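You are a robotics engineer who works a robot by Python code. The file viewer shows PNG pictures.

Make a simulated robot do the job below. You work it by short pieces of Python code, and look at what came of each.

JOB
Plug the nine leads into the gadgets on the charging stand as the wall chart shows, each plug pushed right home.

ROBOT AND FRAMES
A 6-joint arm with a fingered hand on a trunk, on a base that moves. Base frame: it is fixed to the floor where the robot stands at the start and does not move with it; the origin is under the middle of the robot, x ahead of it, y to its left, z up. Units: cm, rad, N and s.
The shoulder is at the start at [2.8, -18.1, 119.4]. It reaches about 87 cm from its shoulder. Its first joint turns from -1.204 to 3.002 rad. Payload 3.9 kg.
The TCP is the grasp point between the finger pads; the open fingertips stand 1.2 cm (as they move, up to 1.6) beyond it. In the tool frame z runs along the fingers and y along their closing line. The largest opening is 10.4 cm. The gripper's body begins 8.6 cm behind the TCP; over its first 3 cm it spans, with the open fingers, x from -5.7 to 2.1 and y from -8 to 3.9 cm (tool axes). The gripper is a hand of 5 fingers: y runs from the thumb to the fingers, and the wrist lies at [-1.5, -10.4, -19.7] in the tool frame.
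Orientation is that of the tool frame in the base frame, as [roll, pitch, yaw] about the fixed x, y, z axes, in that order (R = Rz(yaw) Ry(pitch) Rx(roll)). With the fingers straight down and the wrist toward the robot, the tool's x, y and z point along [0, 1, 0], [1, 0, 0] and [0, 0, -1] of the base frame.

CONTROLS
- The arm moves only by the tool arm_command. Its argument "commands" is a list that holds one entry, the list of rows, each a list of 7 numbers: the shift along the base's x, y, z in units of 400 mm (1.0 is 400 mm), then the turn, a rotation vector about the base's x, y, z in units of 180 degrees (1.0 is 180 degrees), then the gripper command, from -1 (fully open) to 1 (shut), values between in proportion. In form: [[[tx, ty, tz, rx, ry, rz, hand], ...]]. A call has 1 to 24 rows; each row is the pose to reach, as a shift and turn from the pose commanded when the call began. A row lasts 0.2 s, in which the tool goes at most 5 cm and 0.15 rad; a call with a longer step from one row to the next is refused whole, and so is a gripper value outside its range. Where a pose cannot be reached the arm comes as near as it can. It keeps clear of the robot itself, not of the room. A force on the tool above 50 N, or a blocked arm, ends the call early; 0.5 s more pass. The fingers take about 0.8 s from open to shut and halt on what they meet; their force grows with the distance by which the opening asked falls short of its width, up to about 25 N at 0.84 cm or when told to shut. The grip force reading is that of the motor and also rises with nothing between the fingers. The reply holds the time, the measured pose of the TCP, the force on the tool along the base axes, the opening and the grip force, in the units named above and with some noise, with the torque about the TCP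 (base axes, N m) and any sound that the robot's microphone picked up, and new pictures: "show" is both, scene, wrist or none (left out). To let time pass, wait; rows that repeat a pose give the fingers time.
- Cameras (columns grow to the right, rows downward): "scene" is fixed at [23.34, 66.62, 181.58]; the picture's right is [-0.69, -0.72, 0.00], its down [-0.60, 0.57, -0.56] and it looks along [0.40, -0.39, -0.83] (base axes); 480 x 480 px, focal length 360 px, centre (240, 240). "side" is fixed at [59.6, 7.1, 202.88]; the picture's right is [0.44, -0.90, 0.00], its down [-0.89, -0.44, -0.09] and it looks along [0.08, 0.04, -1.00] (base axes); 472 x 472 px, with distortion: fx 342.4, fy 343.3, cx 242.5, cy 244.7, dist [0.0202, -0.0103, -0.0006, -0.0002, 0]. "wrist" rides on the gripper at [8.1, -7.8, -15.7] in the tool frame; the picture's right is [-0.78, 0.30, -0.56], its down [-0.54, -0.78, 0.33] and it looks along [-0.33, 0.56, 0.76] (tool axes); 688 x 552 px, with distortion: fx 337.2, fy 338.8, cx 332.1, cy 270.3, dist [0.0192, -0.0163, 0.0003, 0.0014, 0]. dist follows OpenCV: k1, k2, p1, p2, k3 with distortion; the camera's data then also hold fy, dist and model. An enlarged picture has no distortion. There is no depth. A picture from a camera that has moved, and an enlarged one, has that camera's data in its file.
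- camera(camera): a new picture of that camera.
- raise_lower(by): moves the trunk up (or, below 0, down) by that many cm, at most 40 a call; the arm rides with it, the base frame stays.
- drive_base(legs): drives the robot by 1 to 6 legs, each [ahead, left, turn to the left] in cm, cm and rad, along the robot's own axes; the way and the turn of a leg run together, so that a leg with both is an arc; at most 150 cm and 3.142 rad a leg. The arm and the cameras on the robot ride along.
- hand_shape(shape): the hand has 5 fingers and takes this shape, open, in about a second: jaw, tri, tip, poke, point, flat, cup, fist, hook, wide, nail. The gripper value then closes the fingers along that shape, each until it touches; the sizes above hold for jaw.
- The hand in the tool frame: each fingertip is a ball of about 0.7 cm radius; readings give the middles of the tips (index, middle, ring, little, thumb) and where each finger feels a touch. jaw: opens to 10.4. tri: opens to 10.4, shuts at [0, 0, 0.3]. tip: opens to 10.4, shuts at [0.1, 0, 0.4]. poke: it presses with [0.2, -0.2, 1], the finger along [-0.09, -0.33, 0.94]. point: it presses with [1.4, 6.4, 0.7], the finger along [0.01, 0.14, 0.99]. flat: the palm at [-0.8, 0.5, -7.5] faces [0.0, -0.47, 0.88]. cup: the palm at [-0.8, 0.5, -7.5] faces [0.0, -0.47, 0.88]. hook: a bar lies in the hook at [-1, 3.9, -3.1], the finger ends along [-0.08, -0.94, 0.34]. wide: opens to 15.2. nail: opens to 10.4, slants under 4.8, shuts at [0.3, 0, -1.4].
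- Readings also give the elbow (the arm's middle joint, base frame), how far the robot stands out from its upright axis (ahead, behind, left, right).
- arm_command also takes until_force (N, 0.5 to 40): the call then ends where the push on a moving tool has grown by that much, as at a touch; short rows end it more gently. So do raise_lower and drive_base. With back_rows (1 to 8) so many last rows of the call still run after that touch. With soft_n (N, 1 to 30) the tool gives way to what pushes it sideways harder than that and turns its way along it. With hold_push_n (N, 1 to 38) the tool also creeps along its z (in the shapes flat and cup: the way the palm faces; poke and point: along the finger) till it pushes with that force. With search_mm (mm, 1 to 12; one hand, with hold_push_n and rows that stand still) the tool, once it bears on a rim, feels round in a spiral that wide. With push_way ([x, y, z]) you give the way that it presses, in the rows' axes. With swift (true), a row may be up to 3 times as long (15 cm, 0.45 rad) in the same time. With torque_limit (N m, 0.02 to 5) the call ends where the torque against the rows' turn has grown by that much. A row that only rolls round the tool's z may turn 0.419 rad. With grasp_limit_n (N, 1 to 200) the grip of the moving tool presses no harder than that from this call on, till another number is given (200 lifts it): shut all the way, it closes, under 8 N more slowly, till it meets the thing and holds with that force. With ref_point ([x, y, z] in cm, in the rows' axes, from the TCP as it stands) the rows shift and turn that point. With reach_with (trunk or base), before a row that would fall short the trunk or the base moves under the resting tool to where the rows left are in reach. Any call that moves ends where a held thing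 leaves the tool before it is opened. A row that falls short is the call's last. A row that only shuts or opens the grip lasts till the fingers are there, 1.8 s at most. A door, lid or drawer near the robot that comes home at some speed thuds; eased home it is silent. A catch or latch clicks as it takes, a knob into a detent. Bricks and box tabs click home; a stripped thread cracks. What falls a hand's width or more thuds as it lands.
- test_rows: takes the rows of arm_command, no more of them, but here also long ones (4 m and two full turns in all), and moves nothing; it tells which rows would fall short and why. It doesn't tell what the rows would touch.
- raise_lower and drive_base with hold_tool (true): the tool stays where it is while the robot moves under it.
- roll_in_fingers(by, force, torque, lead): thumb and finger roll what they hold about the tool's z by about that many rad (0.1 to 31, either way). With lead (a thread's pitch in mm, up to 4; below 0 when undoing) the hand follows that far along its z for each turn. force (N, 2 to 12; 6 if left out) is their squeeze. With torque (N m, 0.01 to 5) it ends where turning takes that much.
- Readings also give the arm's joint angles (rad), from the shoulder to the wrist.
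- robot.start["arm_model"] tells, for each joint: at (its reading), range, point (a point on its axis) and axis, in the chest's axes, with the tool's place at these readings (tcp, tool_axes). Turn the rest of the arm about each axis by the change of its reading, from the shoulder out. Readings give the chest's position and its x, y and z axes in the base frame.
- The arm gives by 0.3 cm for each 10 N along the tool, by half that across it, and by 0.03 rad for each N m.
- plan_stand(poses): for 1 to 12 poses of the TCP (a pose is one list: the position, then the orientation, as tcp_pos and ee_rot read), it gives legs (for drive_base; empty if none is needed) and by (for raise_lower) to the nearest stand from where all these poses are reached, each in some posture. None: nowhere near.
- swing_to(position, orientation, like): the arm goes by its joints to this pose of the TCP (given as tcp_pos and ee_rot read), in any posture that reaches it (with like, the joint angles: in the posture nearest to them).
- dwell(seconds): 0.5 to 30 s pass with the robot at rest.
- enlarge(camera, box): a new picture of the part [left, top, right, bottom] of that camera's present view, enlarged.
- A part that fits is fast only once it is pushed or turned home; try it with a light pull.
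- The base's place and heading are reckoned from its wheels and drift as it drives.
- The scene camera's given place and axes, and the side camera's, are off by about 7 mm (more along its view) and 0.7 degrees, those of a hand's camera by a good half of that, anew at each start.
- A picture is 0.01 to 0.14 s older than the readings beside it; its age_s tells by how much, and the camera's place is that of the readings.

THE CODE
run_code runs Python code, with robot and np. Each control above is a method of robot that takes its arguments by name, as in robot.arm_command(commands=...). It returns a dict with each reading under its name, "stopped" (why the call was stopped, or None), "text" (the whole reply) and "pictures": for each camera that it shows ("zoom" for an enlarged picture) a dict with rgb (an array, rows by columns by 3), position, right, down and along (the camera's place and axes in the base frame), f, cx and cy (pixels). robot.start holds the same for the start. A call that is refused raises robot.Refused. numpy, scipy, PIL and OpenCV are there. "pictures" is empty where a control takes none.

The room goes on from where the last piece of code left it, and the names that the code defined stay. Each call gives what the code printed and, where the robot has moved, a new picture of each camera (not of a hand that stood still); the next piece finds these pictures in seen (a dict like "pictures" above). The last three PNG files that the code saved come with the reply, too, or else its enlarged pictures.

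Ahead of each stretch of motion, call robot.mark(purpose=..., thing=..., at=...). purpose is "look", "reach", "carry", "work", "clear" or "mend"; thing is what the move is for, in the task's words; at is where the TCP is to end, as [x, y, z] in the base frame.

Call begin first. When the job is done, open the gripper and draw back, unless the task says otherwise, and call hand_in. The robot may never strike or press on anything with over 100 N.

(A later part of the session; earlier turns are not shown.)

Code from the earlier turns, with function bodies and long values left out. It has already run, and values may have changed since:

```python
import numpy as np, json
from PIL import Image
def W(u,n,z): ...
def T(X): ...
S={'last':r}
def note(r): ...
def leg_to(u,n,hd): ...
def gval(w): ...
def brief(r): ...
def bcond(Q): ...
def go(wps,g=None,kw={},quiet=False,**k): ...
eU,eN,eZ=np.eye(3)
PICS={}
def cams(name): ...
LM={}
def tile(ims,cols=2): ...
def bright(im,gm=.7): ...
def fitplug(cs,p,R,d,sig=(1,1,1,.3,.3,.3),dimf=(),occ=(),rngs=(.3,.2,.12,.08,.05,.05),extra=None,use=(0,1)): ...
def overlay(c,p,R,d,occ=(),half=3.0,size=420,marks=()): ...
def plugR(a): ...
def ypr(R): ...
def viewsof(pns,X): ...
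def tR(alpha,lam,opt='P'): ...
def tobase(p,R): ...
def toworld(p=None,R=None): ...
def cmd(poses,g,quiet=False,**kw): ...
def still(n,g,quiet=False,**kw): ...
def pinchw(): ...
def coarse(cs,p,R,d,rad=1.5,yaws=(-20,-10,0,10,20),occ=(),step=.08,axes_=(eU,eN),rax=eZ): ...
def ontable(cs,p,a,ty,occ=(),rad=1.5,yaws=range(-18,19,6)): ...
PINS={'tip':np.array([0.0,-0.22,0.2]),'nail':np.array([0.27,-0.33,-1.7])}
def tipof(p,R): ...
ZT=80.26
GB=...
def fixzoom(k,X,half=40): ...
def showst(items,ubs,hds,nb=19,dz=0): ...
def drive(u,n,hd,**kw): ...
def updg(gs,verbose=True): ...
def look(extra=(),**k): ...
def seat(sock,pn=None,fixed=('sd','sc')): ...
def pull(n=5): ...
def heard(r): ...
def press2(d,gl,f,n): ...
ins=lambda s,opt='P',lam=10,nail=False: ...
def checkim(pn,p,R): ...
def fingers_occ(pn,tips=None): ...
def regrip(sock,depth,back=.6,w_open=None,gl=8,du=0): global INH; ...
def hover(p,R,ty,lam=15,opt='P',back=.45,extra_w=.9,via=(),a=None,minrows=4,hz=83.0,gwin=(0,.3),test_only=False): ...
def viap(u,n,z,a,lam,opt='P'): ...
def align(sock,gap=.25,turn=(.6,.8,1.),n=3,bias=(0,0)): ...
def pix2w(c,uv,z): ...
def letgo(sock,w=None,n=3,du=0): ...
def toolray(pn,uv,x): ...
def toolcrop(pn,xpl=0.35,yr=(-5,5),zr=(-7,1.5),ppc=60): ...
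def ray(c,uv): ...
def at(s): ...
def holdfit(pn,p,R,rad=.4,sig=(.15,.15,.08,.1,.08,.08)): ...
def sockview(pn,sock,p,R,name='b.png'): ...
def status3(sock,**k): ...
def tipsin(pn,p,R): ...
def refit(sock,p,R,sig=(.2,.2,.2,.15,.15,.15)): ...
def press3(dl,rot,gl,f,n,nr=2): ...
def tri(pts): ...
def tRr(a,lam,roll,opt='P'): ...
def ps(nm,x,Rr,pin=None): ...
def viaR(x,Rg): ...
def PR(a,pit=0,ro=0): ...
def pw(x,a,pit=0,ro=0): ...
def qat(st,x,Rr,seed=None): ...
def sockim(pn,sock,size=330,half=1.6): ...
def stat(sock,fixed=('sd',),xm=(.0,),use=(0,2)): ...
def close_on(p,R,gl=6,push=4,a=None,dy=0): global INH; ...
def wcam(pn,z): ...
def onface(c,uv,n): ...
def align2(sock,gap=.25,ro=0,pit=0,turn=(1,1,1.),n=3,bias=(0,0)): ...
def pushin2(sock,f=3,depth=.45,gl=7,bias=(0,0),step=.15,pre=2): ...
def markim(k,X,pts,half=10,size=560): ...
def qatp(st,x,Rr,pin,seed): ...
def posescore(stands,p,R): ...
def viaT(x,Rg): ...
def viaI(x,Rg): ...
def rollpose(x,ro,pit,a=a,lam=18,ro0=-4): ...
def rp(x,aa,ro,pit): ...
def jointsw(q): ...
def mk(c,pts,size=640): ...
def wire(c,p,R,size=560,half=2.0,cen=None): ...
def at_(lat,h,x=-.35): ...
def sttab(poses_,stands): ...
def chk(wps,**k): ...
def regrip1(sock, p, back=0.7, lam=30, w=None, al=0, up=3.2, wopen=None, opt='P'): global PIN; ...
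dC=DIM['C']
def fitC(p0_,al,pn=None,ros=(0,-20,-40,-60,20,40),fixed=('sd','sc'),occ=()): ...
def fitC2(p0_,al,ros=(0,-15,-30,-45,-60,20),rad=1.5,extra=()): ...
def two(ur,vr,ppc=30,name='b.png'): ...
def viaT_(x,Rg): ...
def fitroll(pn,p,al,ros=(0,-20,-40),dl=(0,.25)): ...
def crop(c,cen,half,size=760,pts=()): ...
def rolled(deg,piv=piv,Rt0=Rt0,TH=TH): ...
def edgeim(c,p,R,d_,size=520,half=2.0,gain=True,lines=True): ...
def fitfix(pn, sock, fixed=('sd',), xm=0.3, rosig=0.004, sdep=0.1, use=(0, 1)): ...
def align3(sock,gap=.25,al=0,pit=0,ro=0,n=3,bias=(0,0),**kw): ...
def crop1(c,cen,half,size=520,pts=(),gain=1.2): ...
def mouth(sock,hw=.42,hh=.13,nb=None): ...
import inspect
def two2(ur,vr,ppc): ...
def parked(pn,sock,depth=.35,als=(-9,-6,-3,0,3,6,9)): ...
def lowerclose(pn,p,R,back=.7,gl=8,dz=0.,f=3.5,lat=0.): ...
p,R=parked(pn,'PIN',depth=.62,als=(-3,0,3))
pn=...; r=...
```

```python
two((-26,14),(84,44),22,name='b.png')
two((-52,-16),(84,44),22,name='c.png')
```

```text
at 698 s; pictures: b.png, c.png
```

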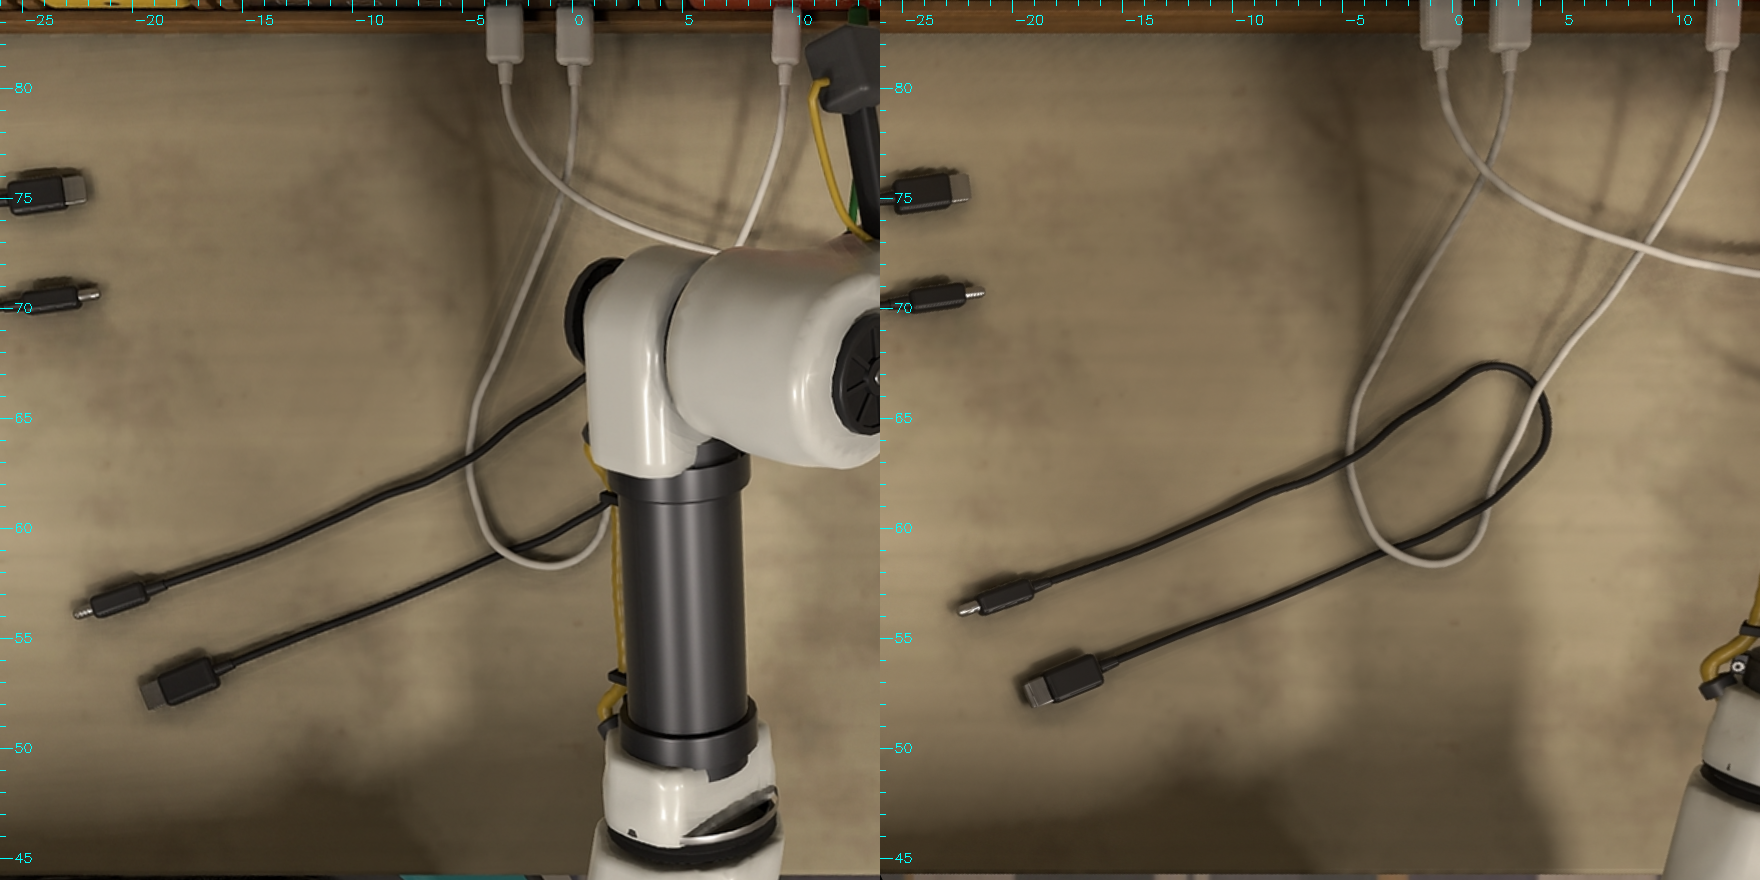

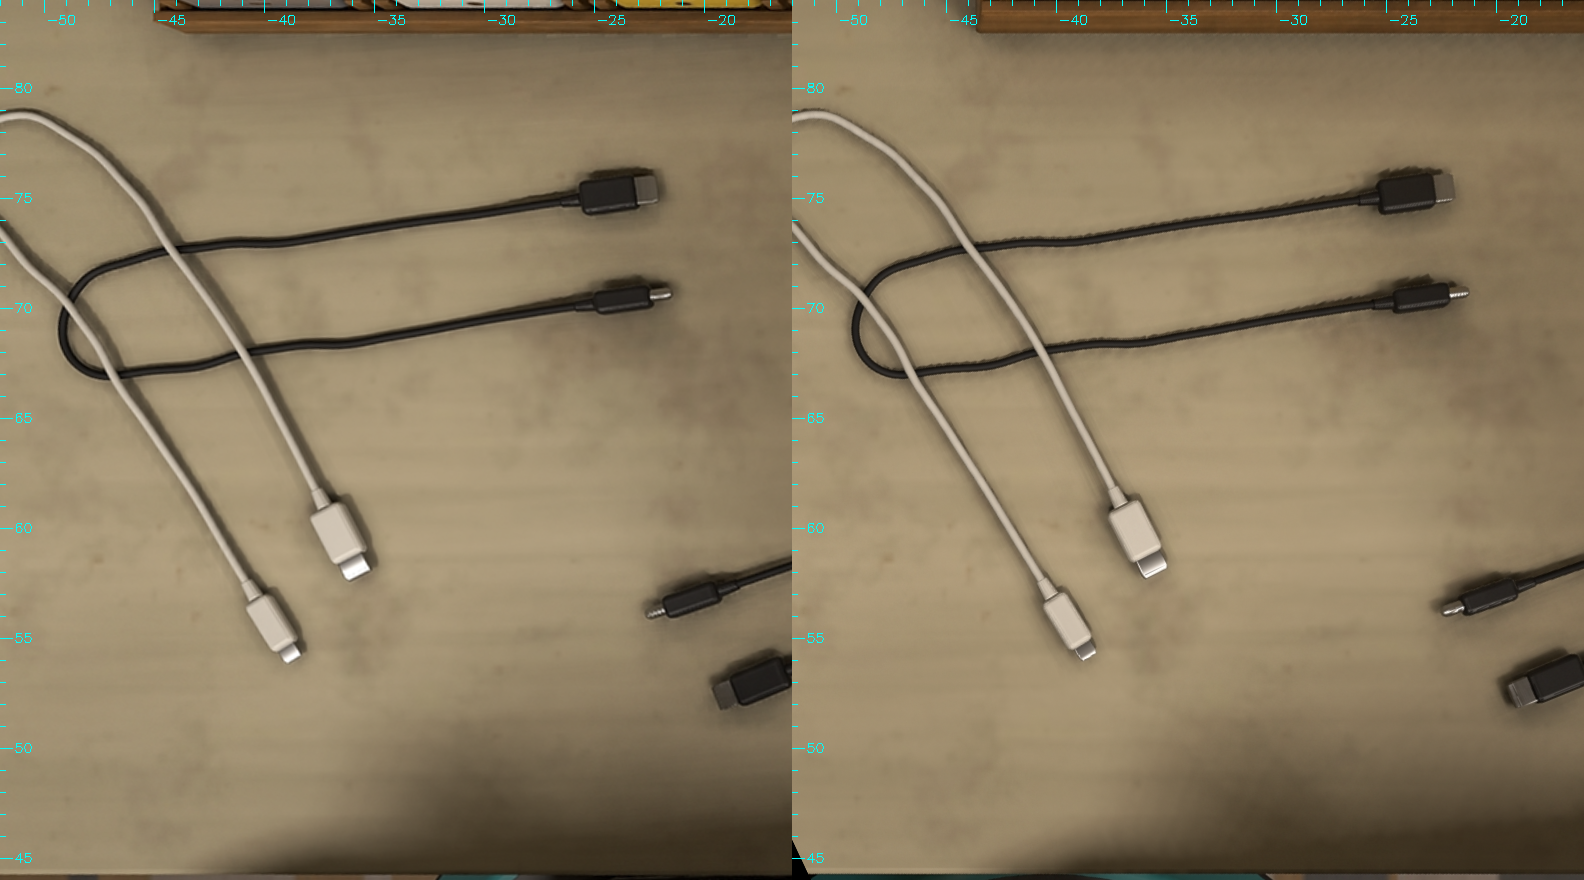

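```python
def F_(x,a,lam,opt='P'):
    Rg=tR(a,lam,opt); return lambda st: posescore(st,np.array(x,float)-Rg@PINS['nail'],Rg)
ubs=list(range(-95,-24,5)); hds=[-60,-45,-30,-15,0,15,30,45]
items=[('W1C207',F_([-39.7,56,81],207,15)),('mid150',F_([-41,57,84],150,15)),('mid90',F_([-43,60,85],90,15)),('PB',F_([-38.4,80.3,84.6],0,15)),('PBtip',F_([-38.4,80.8,84.3],0,30)),('B1D-81',F_([-24,70.2,81],-81,15)),('MIST',F_([-28.9,80.3,84.6],0,20)),('B1A_M',F_([-24.3,75.1,81],-85,5,'M'))]
for nb,dz in ((19,0),(19,8),(19,-8),(10,0),(10,-8)):
    showst(items,ubs,hds,nb,dz)
```

```text
ub -95 .. -25 nb 19 dz 0
    W1C207          mid150          mid90           PB              PBtip           B1D-81          MIST            B1A_M          
-60 ............... ............... ............... ............... ............... ............... ............... ...............
-45 ............... ...0........... 340............ ............... ............... ............... ............... ...............
-30 ............... ..0............ 7986........... ............... ............... ............... ............... ......2........
-15 ............... .00000......... 789985......... ..021.......... .2451.......... ............... ....241........ ....47974......
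  0 ............... 3555667520..... ....354........ 25788740....... 5799973........ ............... ..4689973...... ...57899994....
 15 ..13321........ 1.......444.... .......11...... 5787655553..... 6789999840..... ....0.......... 056788776662... ..23445679993..
 30 1.......353.... ..........123.. .........0..... ...14321111220. ....366555641.. ...1........... ......343222332 ..........36894
 45 0..........3541 ............011 ............... ..............0 ........2111233 .........1..... ............... .............47
ub -95 .. -25 nb 19 dz 8
    W1C207          mid150          mid90           PB              PBtip           B1D-81          MIST            B1A_M          
-60 ............... ............... ............... ............... ............... ............... ............... ...............
-45 ............... ............... .41............ ............... ............... ............... ............... ...............
-30 ............... ...321......... 5896........... ............... ............... ............... ............... ...............
-15 ............... ..333222....... 799993......... ............... ...12.......... ............... ......0........ .....36750.....
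  0 ............... .45678865...... 5567787........ .0345641....... .3577740....... ............... ...2466740..... ....5799983....
 15 .011210........ 13322245774.... .....1551...... 36789999740.... 5789999741..... ......0........ .057899998520.. ...3567999983..
 30 .2332345663100. .........4560.. ........44..... 44567765555541. 45668999996420. ............... .34456787666653 ...200013689973
 45 .20......256854 ...........445. .........33.... ......342212234 ......256555666 .....13320..... .2......3533333 ...........3689
ub -95 .. -25 nb 19 dz -8
    W1C207          mid150          mid90           PB              PBtip           B1D-81          MIST            B1A_M          
-60 ............... ............... ............... ............... ............... ............... ............... ...............
-45 ............... ............... 63............. ............... ............... ............... ............... ...............
-30 ............... ............... 76431.......... ............... ............... ............... ............... .....41........
-15 ............... ............... 777752......... .0340.......... 25740.......... ............... ...3540........ ...379974......
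  0 ............... 144445540...... .....211....... 5787663........ 8999973........ ............... .36898773...... ..367899985....
 15 .1112330....... .........11.... ............... 5654322222..... 5678666651..... ...0........... 345665433332... .02....246775..
 30 .........25.... ............0.. ............... .....0.......0. .....12112231.. ............... .......1....000 ...........2566
 45 ............34. ..............0 ............... ........0...... .............00 ............... ............... ..............4
ub -95 .. -25 nb 10 dz 0
    W1C207          mid150          mid90           PB              PBtip           B1D-81          MIST            B1A_M          
-60 ............... ............... ............... ............... ............... ............... ............... ...............
-45 ............... ............... ............... ............... ............... ............... ............... ...............
-30 ............... .....1......... .5740.......... ............... ............... ............... ............... ...............
-15 ............... ...21111....... 689995......... ............... ............... ............... ............... .......030.....
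  0 ............... ..34444322..... 56788993....... ............... ...01221....... ............... ............... .....3679973...
 15 ............... .23334567754... ......4670..... ..03455432..... .2567877652.... ............... ....356666531.. ....35789999862
 30 ..223345420.... .........157861 .........45.... .345676555540.. 3456789988863.. .......0....... ..2456777666652 ...12..13579999
 45 ..1.......35642 ............367 ...........350. 0.....33211224. ......355555563 ............... ........3432233 ............368
ub -95 .. -25 nb 10 dz -8
    W1C207          mid150          mid90           PB              PBtip           B1D-81          MIST            B1A_M          
-60 ............... ............... ............... ............... ............... ............... ............... ...............
-45 ............... ............... ............... ............... ............... ............... ............... ...............
-30 ............... ....0.......... 3774........... ............... ............... ............... ............... ...............
-15 ............... ..0............ 788765......... ............... ............... ............... ............... ......2440.....
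  0 ............... .0122220....... 55566754....... ....0110....... ..245551....... ............... .....12331..... ....25799973...
 15 ............... 021...2455200.. .......343..... .1467766642.... 26789999752.... ............... ...3678877652.. ...245678999861
 30 .0.....2420.... ..........15422 .........121... 2345532222223.. 22345765555663. ............... ..2344543333334 ..........46888
 45 ...........3530 .............35 ...........023. .......0.....02 .......11112234 ......0........ .........1....0 .............26
at 698 s; pictures: none, as the robot has not moved
```

```python
def best(items,ubs,nbs,hds,dzs,top=10,pen=None):
    st=[(u_,n_,np.radians(h),z_) for u_ in ubs for n_ in nbs for h in hds for z_ in dzs if pen is None or pen(u_,n_)]
    M=np.array([f(st) for nm,f in items]); m=M.min(0); o=np.argsort(-m)[:top]
    print(' '*24,[nm for nm,f in items])
    for i in o: print((st[i][0],st[i][1],round(np.degrees(st[i][2])),st[i][3]),np.round(M[:,i],2))
legok=lambda u_,n_: np.hypot(u_+58,n_-48)>33.5
items=[('207',F_([-39.7,56,81],207,15)),('180',F_([-39,58,84],180,15)),('135',F_([-39,62,85],135,15)),('90',F_([-40,66,85],90,15)),('45',F_([-40,72,85],45,15)),('PB',F_([-38.4,80.3,84.6],0,15)),('PBtip',F_([-38.4,80.8,84.3],0,30))]
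best(items,range(-90,-24,4),(7,11,15,19),(10,15,20,25,30,35,40,45,55),(0,4,8,12),pen=legok)
```

```text
['207', '180', '135', '90', '45', 'PB', 'PBtip']
(-42, 15, 40, 12) [0.4  0.37 0.37 0.48 0.38 0.35 0.43]
(-46, 15, 35, 12) [0.32 0.38 0.37 0.48 0.38 0.38 0.43]
(-38, 15, 45, 12) [0.46 0.36 0.37 0.49 0.39 0.31 0.42]
(-34, 15, 45, 12) [0.39 0.43 0.43 0.32 0.27 0.28 0.33]
(-46, 11, 40, 12) [0.41 0.34 0.27 0.45 0.56 0.28 0.35]
(-42, 11, 40, 8) [0.34 0.32 0.27 0.42 0.54 0.31 0.39]
(-58, 11, 30, 12) [0.26 0.33 0.26 0.38 0.55 0.26 0.34]
(-38, 15, 40, 8) [0.3  0.36 0.33 0.43 0.27 0.25 0.42]
(-50, 11, 35, 12) [0.32 0.35 0.3  0.46 0.56 0.25 0.33]
(-42, 11, 45, 12) [0.41 0.32 0.25 0.44 0.56 0.29 0.35]
at 698 s; pictures: none, as the robot has not moved
```

```python
PO={'W1C':([-39.7,56,81],207,15),'PB':([-38.4,80.3,84.6],0,15),'B1D_M':([-24,70.2,81],-81,5,'M'),'B1D_P':([-24,70.2,81],-81,15),'B1A_M':([-24.3,75.1,81],-85,5,'M'),'Mset':([-20,70,81],0,5,'M'),'Mset20':([-14,70,81],-20,5,'M'),'P-40':([-26,72,81],-40,15),'P-20':([-14,70,81],-20,15),'MIST':([-28.9,80.3,84.6],0,20),'NIGHT':([-19.8,80.3,84.6],0,20),'C1':([-11.7,80.3,84.6],0,15),'C3':([-5.6,80.3,84.6],0,15),'B2D':([-20.5,56.9,81],110,15),'B2A':([-17,53.3,81],115,15),'W1A_M':([-36.4,60,81],207,5,'M'),'W1A_P':([-36.4,60,81],207,15)}
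sttab(PO,[(-42,15,40,12),(-46,15,35,12),(-42,15,30,12),(-42,15,25,8),(-38,15,40,12),(-34,17,30,12),(-40,15,15,4),(-46,14,15,0),(-30,19,15,8),(-30,19,30,12),(-25,19,30,12)])
```

```text
W1C     PB  B1D_M  B1D_P  B1A_M   Mset Mset20   P-40   P-20   MIST  NIGHT     C1     C3    B2D    B2A  W1A_M  W1A_P
(-42, 15, 40, 12)        0.40   0.35   0.36  -1.00   0.43   0.25   0.16   0.04   0.25   0.40   0.44   0.36   0.31  -1.00  -1.00  -0.01   0.40
(-46, 15, 35, 12)        0.32   0.38   0.37  -1.00   0.44   0.26   0.22   0.09   0.31   0.46   0.45   0.37   0.32  -1.00  -1.00   0.00   0.31
(-42, 15, 30, 12)        0.16   0.22   0.55   0.05   0.55   0.33   0.30   0.14   0.28   0.42   0.46   0.41   0.37   0.14  -1.00  -0.25   0.17
(-42, 15, 25, 8)         0.00   0.24   0.52  -1.00   0.57   0.35   0.31   0.06   0.20   0.44   0.48   0.44   0.40   0.11  -1.00  -0.41   0.02
(-38, 15, 40, 12)        0.33   0.30   0.46  -1.00   0.51   0.28   0.14   0.03   0.19   0.39   0.42   0.39   0.34  -1.00  -1.00  -0.12   0.34
(-34, 17, 30, 12)        0.13   0.08   0.47  -1.00   0.56   0.42   0.34   0.10   0.20   0.37   0.47   0.44   0.45   0.41   0.24  -0.56   0.14
(-40, 15, 15, 4)        -1.00  -0.04   0.48  -1.00   0.55   0.42   0.41   0.07   0.19   0.22   0.44   0.44   0.43   0.30   0.08  -1.00  -1.00
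(-46, 14, 15, 0)        -1.00   0.13   0.48  -1.00   0.56   0.36   0.33  -1.00   0.14   0.38   0.44   0.44   0.40  -1.00  -1.00  -0.54  -1.00
(-30, 19, 15, 8)        -1.00  -1.00  -0.26  -0.07  -0.07   0.45   0.53  -0.10   0.01  -0.14   0.11   0.39   0.46   0.15   0.28  -1.00  -1.00
(-30, 19, 30, 12)        0.10   0.02   0.19  -1.00   0.36   0.47   0.38   0.08   0.17   0.29   0.43   0.38   0.42   0.42   0.38  -1.00   0.14
(-25, 19, 30, 12)       -0.04  -1.00  -0.03   0.03   0.17   0.52   0.44   0.02   0.16   0.19   0.37   0.37   0.39   0.21   0.36  -1.00   0.17
at 698 s; pictures: none, as the robot has not moved
```

```python
robot.mark(purpose='reach',thing='white lead, small plug (for the power bank)',at=list(W(-39.7,56,92)))
r=note(robot.raise_lower(by=15)); brief(r); print(r['trunk travel left (down, up)'],pinchw())
Rg=tR(169,15)
wps=[viaR([10,64,100],tR(60,20)),viaR([0,55,96],tR(120,17)),viaR([-6.5,51.2,93],Rg)]
Q=chk(wps)
```

```text
t 700.5 tcp [ 21.647  76.732 103.61 ] F [-1.004  0.177  0.6  ] w 1.56 gf 0.0 q [ 0.499  0.593  1.414 -0.072 -1.4    1.62 ] stop None
[-41.6, 4.1] [ 21.842  77.203 103.436]
rows 23 err 0.8452 margin 0.00 min|j6| 0.36 maxstep 1.24 end [-1.056  2.566  1.651  2.862 -0.802 -2.083]
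cond [-0.36 -0.35 -0.31 -0.26 -0.2  -0.12  0.03  0.08 -0.04 -0.01  0.02  0.01 -0.09 -0.09 -0.09 -0.09 -0.08 -0.    0.01  0.1   0.16  0.21  0.24  0.24] q2min 0.60 body 0.79
would fall short: row 6, 7, 8, 9, 10, 11, 12, 13, 14, 15, 16, 17, 18, 19, 20, 21, 22, 23 (row 6: the arm can't take that pose from this posture; short by 1.1 cm and 0.07 rad; another posture of the arm reaches the last pose; with reach_with the robot looks for
at 700 s; pictures: scene, wrist, side
```

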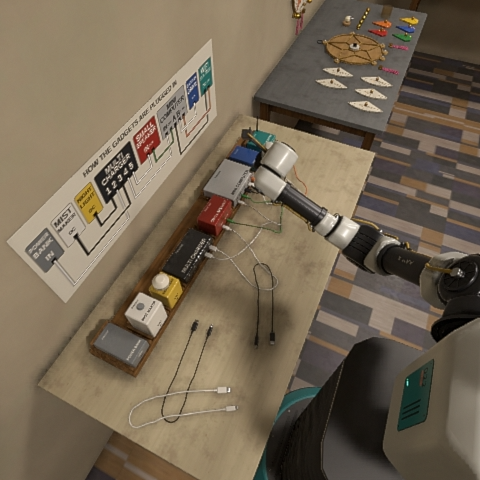

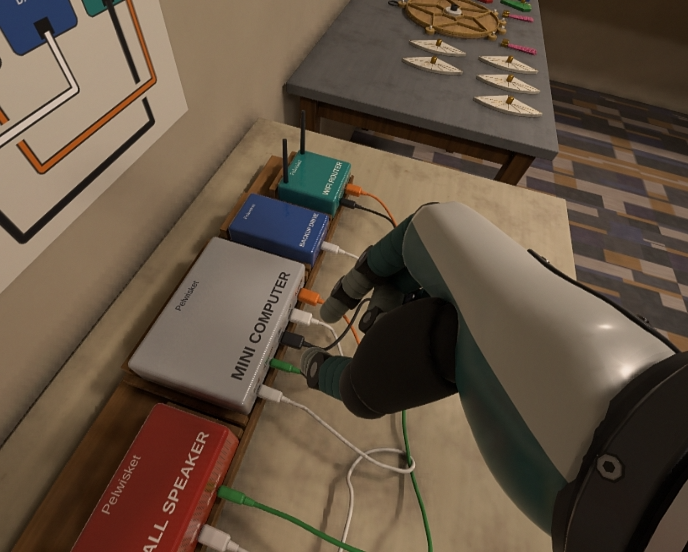

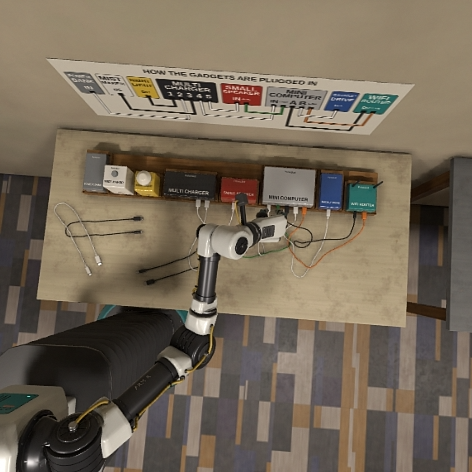

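```python
Rg=tR(55,15)
wps=[viaR([10,68,93],tR(25,20)),viaR([-0.6,59.4,89],Rg)]
Q=chk(wps)
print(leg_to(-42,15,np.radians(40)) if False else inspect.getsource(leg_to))
sttab({str(a):(x,a,15) for a,x in [(93,[-40,66,89]),(120,[-39,63,87]),(150,[-39,60,86]),(180,[-39,58,85]),(207,[-39.7,56,84])]},[(-42,15,40,12)])
```

```text
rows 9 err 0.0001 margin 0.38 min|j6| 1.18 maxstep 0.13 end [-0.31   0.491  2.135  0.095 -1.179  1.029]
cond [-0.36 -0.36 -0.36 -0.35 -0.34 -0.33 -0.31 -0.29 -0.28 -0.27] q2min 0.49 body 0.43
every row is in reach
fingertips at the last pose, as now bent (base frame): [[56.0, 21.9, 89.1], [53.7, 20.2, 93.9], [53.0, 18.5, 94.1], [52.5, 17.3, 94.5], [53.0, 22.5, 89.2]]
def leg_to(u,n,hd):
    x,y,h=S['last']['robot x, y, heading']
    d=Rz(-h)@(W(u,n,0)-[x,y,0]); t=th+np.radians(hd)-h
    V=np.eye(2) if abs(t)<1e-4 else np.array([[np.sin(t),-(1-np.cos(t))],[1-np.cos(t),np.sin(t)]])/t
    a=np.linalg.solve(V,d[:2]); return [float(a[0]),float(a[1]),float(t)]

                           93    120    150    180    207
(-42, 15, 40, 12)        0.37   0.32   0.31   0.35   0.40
at 700 s; pictures: scene, wrist, side
```

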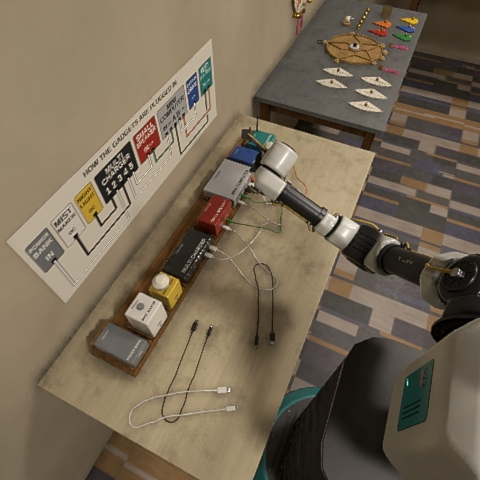

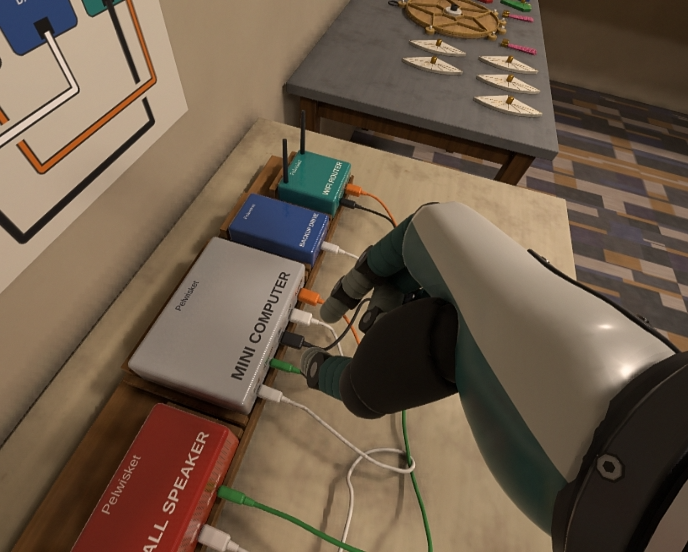

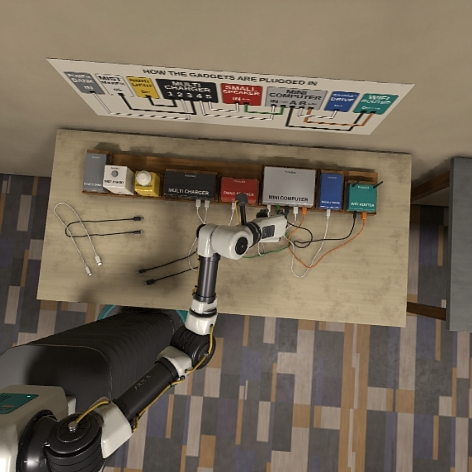

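```python
r=go(wps,S['g'])
r=drive(-42,15,40)
r=note(robot.hand_shape(shape='nail')); S['g']=-1.; PIN=PINS['nail']; brief(r)
pn=look(); print(pinchw())
```

```text
t 702.7 tcp [-0.732 58.62  89.56 ] F [ 0.838 -0.327 -0.2  ] w 1.56 gf 0.0 q [-0.309  0.497  2.154  0.099 -1.197  1.031] stop None
    ["joints allow a turn about the tool's z of: [1.222, -1.047]"]
base [-41.417  14.269] hd 41.0 None [-1.9354725873488754, 10.08384976753306, 0.6603317007977318]
t 706.2 tcp [-41.172  65.272  89.78 ] F [-0.607 -0.729  0.4  ] w 9.26 gf 0.0 q [-0.309  0.496  2.154  0.099 -1.199  1.031] stop None
w241 n 6 jit [ 1.141 -0.065  0.069  0.001 -0.004 -0.01 ] tool [-39.671  65.945  89.635]
stand [ 1.352  0.725  0.029  0.001 -0.    -0.028] 10 jit [ 0.008 -0.     0.05   0.     0.    -0.   ]
[-39.762  65.847  91.354]
at 706 s; pictures: scene, wrist, side, 2864_zoom.png, 2865_zoom.png, 2866_zoom.png
```

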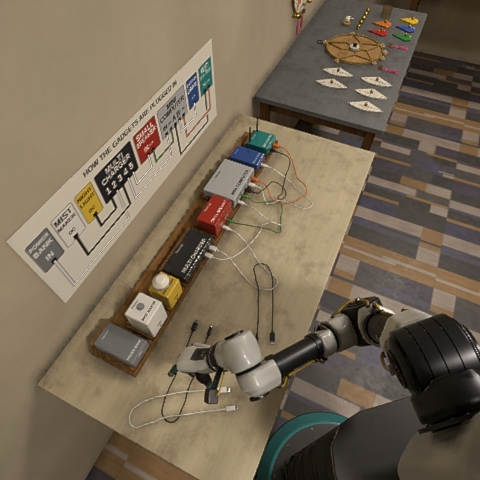

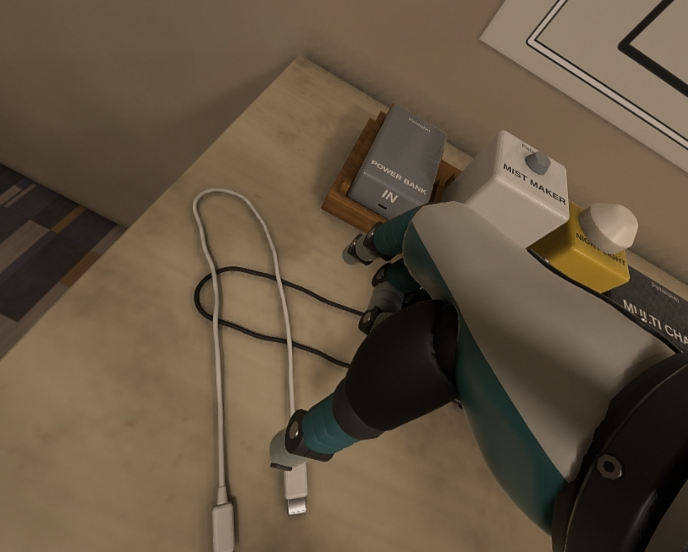

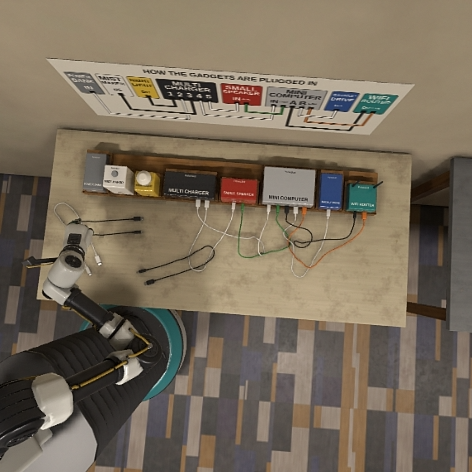

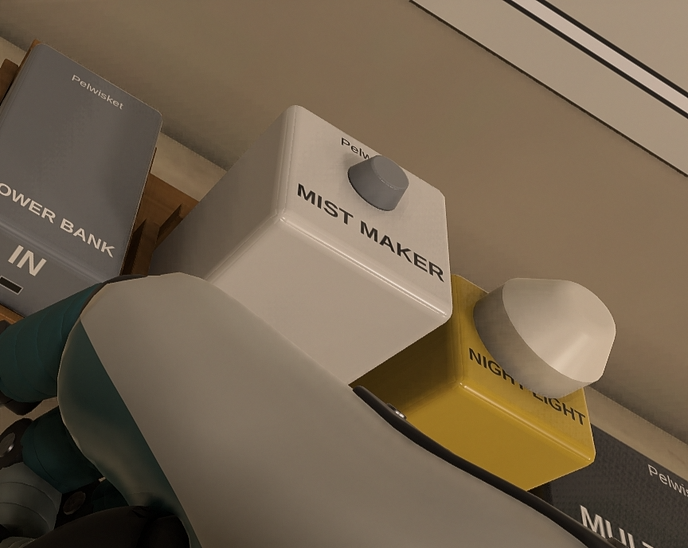

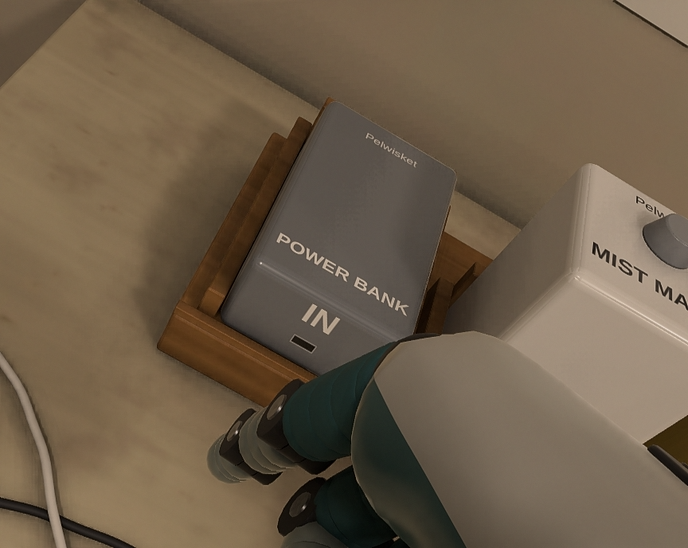

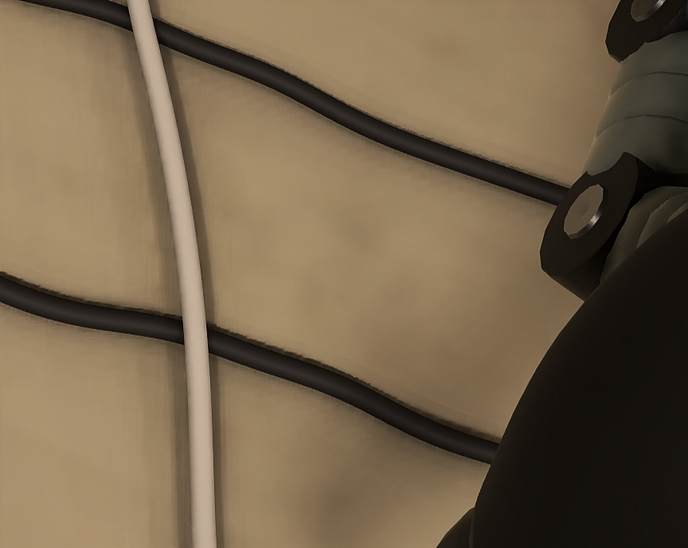

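```python
print({k:np.round(v[0],1) for k,v in PICS[pn]['obs'].items()})
print([ (k,np.round(LM[k]['X'],2)) for k in LM if LM[k]['grp'][1:] in('PB','MI','MIST','NI','NIGHT')], GB.keys())
pn2=look(extra=[LM['s_PB']['X'],np.array([-39.4,55.5,80.7]),np.array([-36.2,59.7,80.7])]); 
cs=[fixzoom('sd',[-39.4,55.5,80.7]),fixzoom('sc',[-39.4,55.5,80.7])]
p,R,_,inf=ontable(cs,[-39.6,55.7],207,'C'); print(p,ypr(R),inf['inl']); W1C=(p,R)
ims=[overlay(c_,p,R,dC,size=330) for c_ in cs+viewsof([pn2],p)]
Image.fromarray(tile(ims+[sockim(pn2,'PB')],len(ims)+1)).save('b.png')
```

```text
{'tPB0': array([ 0.3, -0.4]), 'tPB1': array([ 0.2, -0.3]), 'tPB2': array([ 0.2, -0.2]), 'tMIST1': array([ 0.5, -0.3]), 'tMIST2': array([ 0.6, -0.2]), 'tNIGHT0': array([ 0.7, -0.1]), 'tNIGHT1': array([ 0.8, -0. ]), 'tCH1': array([0.9, 0.1]), 's_PB': array([ 0.1, -0.2]), 'l_PB': array([ 0.2, -0.2])}
[('tPB0', array([-38.41,  94.35,  86.84])), ('tPB1', array([-39.83,  84.84,  86.84])), ('tPB2', array([-36.73,  84.84,  86.84])), ('tMIST0', array([-29.02,  89.35,  92.8 ])), ('tMIST1', array([-30.92,  84.8 ,  92.8 ])), ('tMIST2', array([-27.69,  84.79,  92.8 ])), ('tNIGHT0', array([-21.9 ,  84.7 ,  90.78])), ('tNIGHT1', array([-17.94,  84.7 ,  90.78])), ('s_PB', array([-38.39,  83.04,  84.25])), ('l_PB', array([-38.39,  83.04,  85.8 ])), ('s_MIST', array([-28.93,  83.04,  84.25])), ('l_MIST', array([-28.93,  83.04,  85.79])), ('s_NIGHT', array([-19.77,  83.04,  84.25])), ('l_NIGHT', array([-19.76,  83.04,  85.79]))] dict_keys(['PB', 'MIST', 'NIGHT', 'CH', 'SP', 'PC', 'DR', 'RO'])
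w242 n 11 jit [0.025 0.001 0.046 0.    0.    0.   ] tool [-39.836  65.991  89.629]
[-39.556  55.769  80.741] [-148.     0.1    2.9] [0.55, 0.73]
at 706 s; pictures: b.png
```

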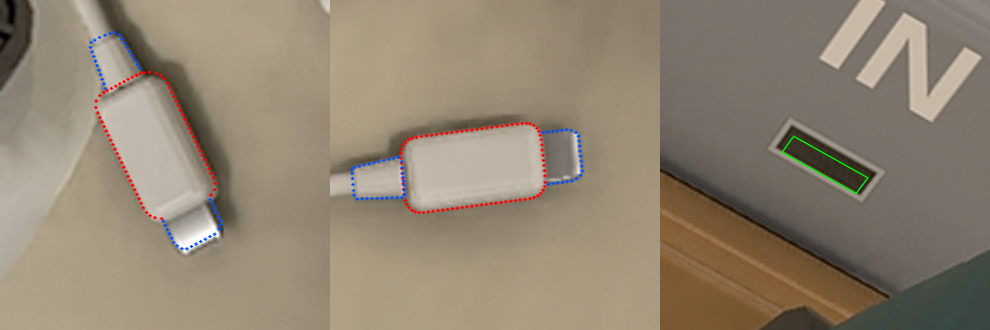

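```python
cs=[fixzoom('sd',[-36.2,59.7,80.7]),fixzoom('sc',[-36.2,59.7,80.7])]
pA,RA,_,inf=ontable(cs,[-36.4,59.9],207,'A'); print(pA,ypr(RA),inf['inl']); p,R=W1C; p=p.copy(); p[2]=80.66; R=plugR(211)
print('A in C frame',(pA-p)@R)
x=p-R[:,0]*.45; Rg=tR(207,14)
wps=[viaR([-39.3,62.5,88],tR(135,15)),viaR([-39.3,58.8,85.5],tR(175,15)),viaR([x[0],x[1],82.7],Rg)]
Q=chk(wps); assert bcond(Q).max()<-.08
S['ty']='C'; S['opt']='P'; S['gr']=dict(lam=14,back=.45,a=207)
r=go(wps,gval(2.0),gwin=(0,.6))
pn=look(); c=cams(pn)[PICS[pn]['pinch']]
cs=[fixzoom('sd',p),fixzoom('sc',p)]
Image.fromarray(tile([bright(overlay(c_,p,R,dC,size=450,half=4)) for c_ in [c]+cs],3)).save('a.png')
```

```text
[-36.46   59.722  80.757] [-152.7   -1.4    0.7] [0.47, 0.28]
A in C frame [-1.794  4.69   0.097]
rows 16 err 0.0001 margin 0.36 min|j6| 0.80 maxstep 0.20 end [-0.04   0.557  1.74   1.248 -1.647 -1.113]
cond [-0.27 -0.26 -0.25 -0.25 -0.25 -0.25 -0.25 -0.25 -0.25 -0.26 -0.27 -0.28 -0.3  -0.32 -0.33 -0.34 -0.35] q2min 0.51 body 0.45
every row is in reach
fingertips at the last pose, as now bent (base frame): [[32.1, 62.2, 80.7], [38.1, 59.6, 85.3], [39.5, 60.8, 85.7], [40.6, 61.7, 86.1], [41.1, 54.5, 80.7]]
t 710.6 tcp [-41.117  55.321  81.01 ] F [ 0.6   -0.664  1.4  ] w 1.85 gf 0.0 q [-0.044  0.552  1.756  1.237 -1.648 -1.101] stop None
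    ["joints allow a turn about the tool's z of: [1.745, -0.349]"]
w243 n 0 jit [0. 0. 0. 0. 0. 0.] tool [-39.924  56.105  80.856]
at 711 s; pictures: scene, wrist, side, a.png
```

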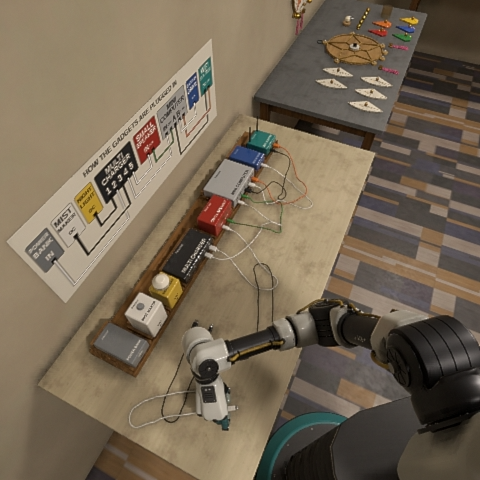

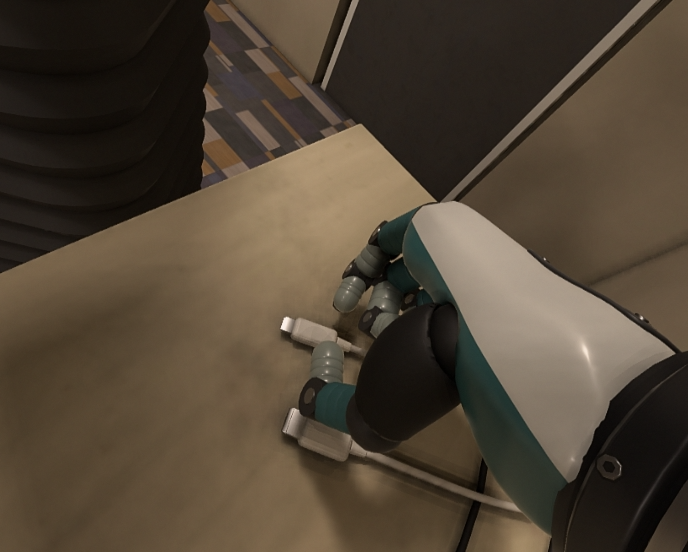

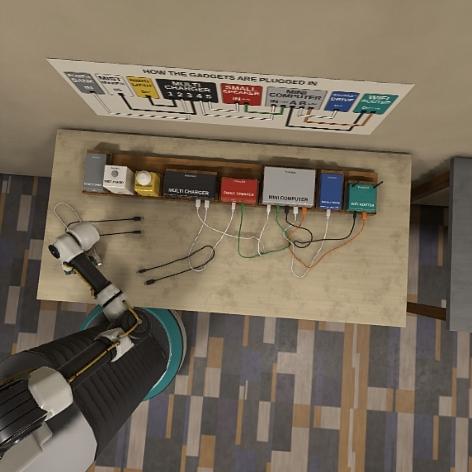

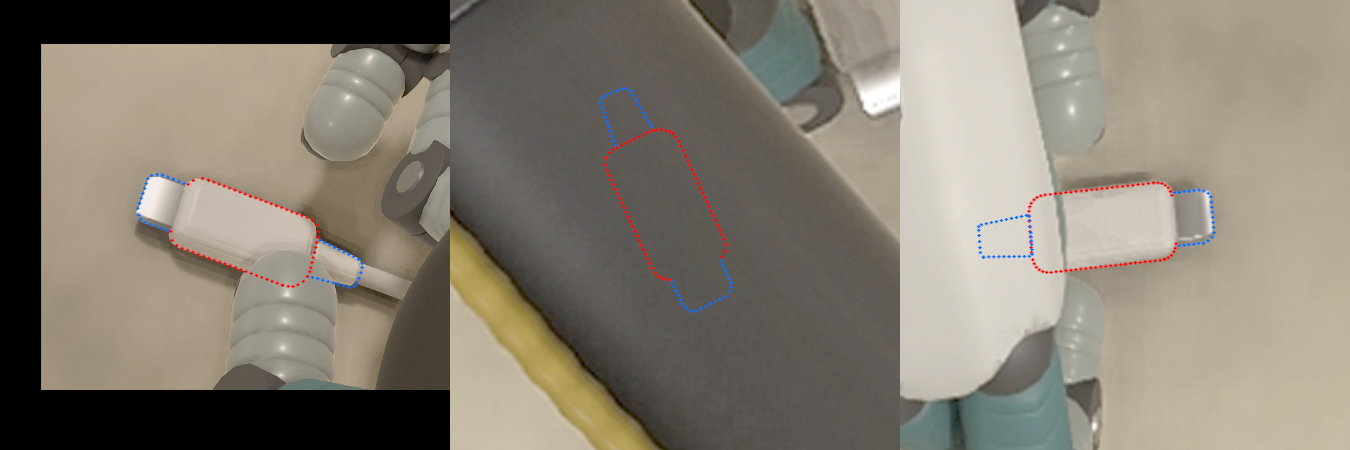

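```python
p1,R1,_,inf=fitplug([c],p,R,dC,sig=(.3,.3,.02,.03,.012,.1),occ=fingers_occ(pn),rngs=(.2,.12,.08,.05)); print(p1,ypr(R1),tipsin(pn,p1,R1))
q=tipsin(pn,p1,R1).reshape(2,3).mean(0); pw_,Rw=toworld(); ex,ey=R1[:,0],R1[:,1]; dz0=(q[2]+p1[2])-(ZT+1.2); bx=-.7-q[0]
pts=[(bx*.5,-q[1]*.5,-dz0*.5),(bx,-q[1],-dz0),(bx,-q[1]-.55,-dz0),(bx,-q[1]-1.15,-dz0),(bx,-q[1]-1.65,-dz0-.05)]+[(bx,-q[1]-1.7,-dz0-.05-.16*i) for i in range(1,7)]
r=cmd([tobase(pw_+ex*a+ey*b+[0,0,z_],Rw) for a,b,z_ in pts],S['g'],until_force=3); print(pinchw())
pn=look(); c=cams(pn)[PICS[pn]['pinch']]
p2,R2=coarse([c],p1-ey*1.3,plugR(205),dC,.7,range(-12,13,3),step=.05); p2,R2=fitroll(pn,p2,ypr(R2)[0],ros=(0,15,-15),dl=(0,))
```

```text
[-39.555  55.775  80.659] [-148.3    0.     0.2] [-0.75  -1.777  1.757 -0.502  1.725  1.795]
t 713.4 tcp [-42.696  54.659  79.39 ] F [-0.02   0.223  2.1  ] w 2.01 gf 0.1 q [-0.024  0.469  1.719  1.154 -1.662 -1.129] stop stopped in row 11: the force on the tool changed by as much as was asked; the commanded pose now lies on the row's line, as far along as the tool got
    ['touch: [-, -, -, -, [-0.18, -1.89, -0.81]]', "joints allow a turn about the tool's z of: [1.571, -0.524]", "stopped in row 11: the force on the tool changed by as much as was asked; the commanded pose now lies on the row's line, as far along as the tool got"]
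[-41.406  55.591  80.958]
w244 n 0 jit [0. 0. 0. 0. 0. 0.] tool [-41.45   55.292  79.216]
3.88 [-40.898  55.106  80.65 ] [-154.1    0.6    1.5] [0.82]
3.87 [-40.858  55.111  80.731] [-153.8    1.5  -15.5] [0.74]
3.45 [-40.863  55.087  80.72 ] [-152.6    2.4   10.9] [0.77]
tips [-0.609 -2.201  0.084 -0.777  1.406  0.268]
at 714 s; pictures: scene, wrist, side, a.png
```

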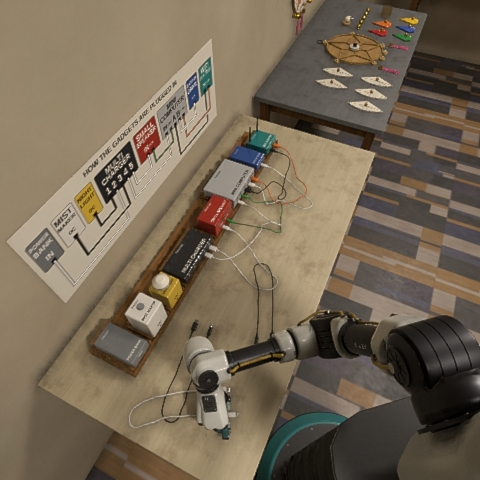

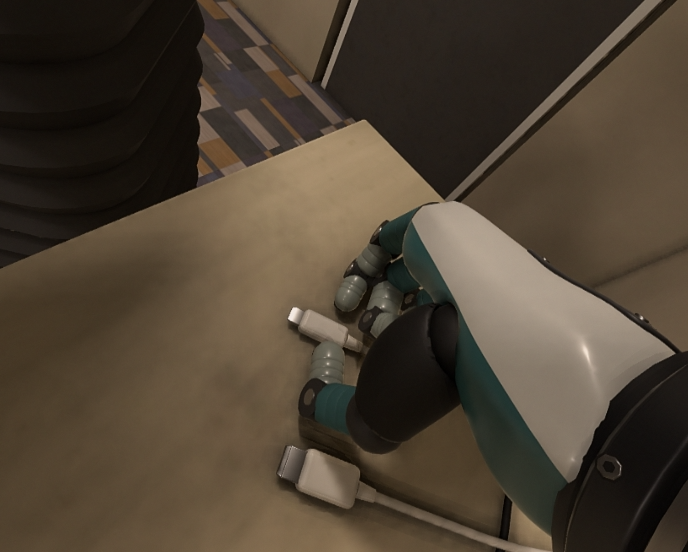

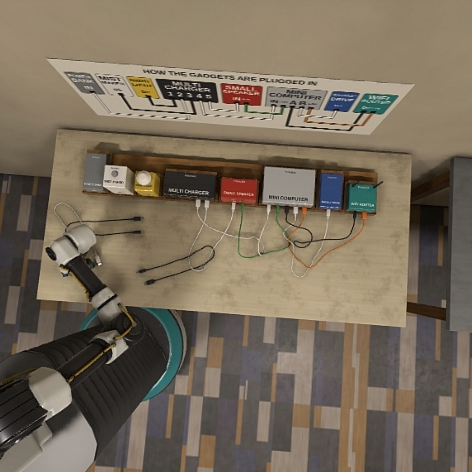

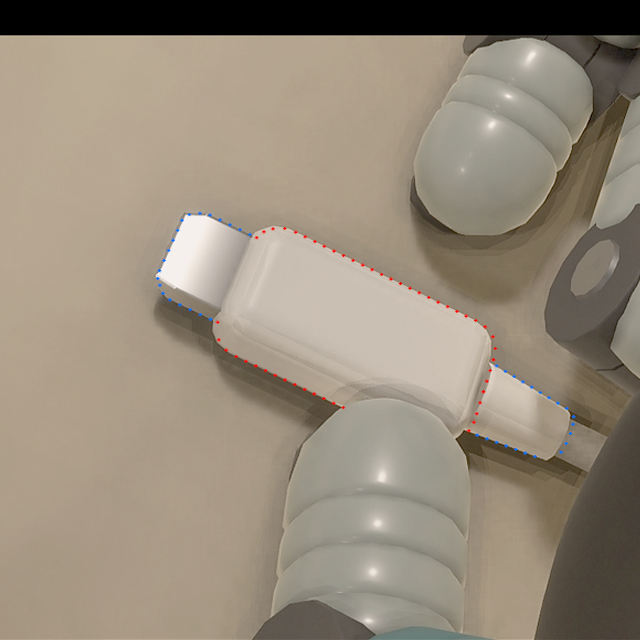

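```python
pw_,Rw=toworld(); ey=R2[:,1]; go_=S['g']
poses=[tobase(pw_+ey*k,Rw) for k in (.2,.35,.35,.35,.35)]
r=cmd(poses,[go_,go_,go_,1.0,1.0],grasp_limit_n=6,hold_push_n=4.5,push_way=[0,0,-1]); print(r['fingertips'])
pn=look(); c=cams(pn)[PICS[pn]['pinch']]
p2,R2=fitroll(pn,p2,ypr(R2)[0],ros=(0,15,-15),dl=(0,-.2))
Image.fromarray(np.hstack([edgeim(c,p2,R2,dC,700,lines=False),edgeim(c,p2,R2,dC,700,lines=True)])).save('b.png')
```

```text
t 715.2 tcp [-42.354  54.709  79.24 ] F [-0.3    0.332  3.7  ] w 1.12 gf 6.0 q [-0.028  0.478  1.716  1.164 -1.655 -1.136] stop None
    ['mean force: [-0.32, 0.12, 5.19]', 'touch: [[0.03, 1.14, -1.03], -, -, -, [0.08, -1.3, -1.12]]', "joints allow a turn about the tool's z of: [1.571, -0.524]"]
[[0.38, 1.13, -1.42], [-0.88, -0.39, -4.74], [-2.52, -0.69, -5.63], [-3.66, -0.74, -6.14], [0.21, -1.47, -1.55]]
w245 n 0 jit [0. 0. 0. 0. 0. 0.] tool [-41.294  55.451  79.198]
4.1 [-40.921  55.117  80.65 ] [-152.1    0.6    1.2] [0.83]
4.03 [-40.921  55.124  80.654] [-152.6   -0.4    1.1] [0.85]
3.99 [-40.881  55.13   80.734] [-152.3    0.6  -15.3] [0.75]
3.97 [-40.879  55.127  80.737] [-152.4    0.1  -15.6] [0.73]
tips [-0.542 -1.291  0.204 -0.698  1.312  0.286]
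at 715 s; pictures: scene, wrist, side, a.png, b.png
```

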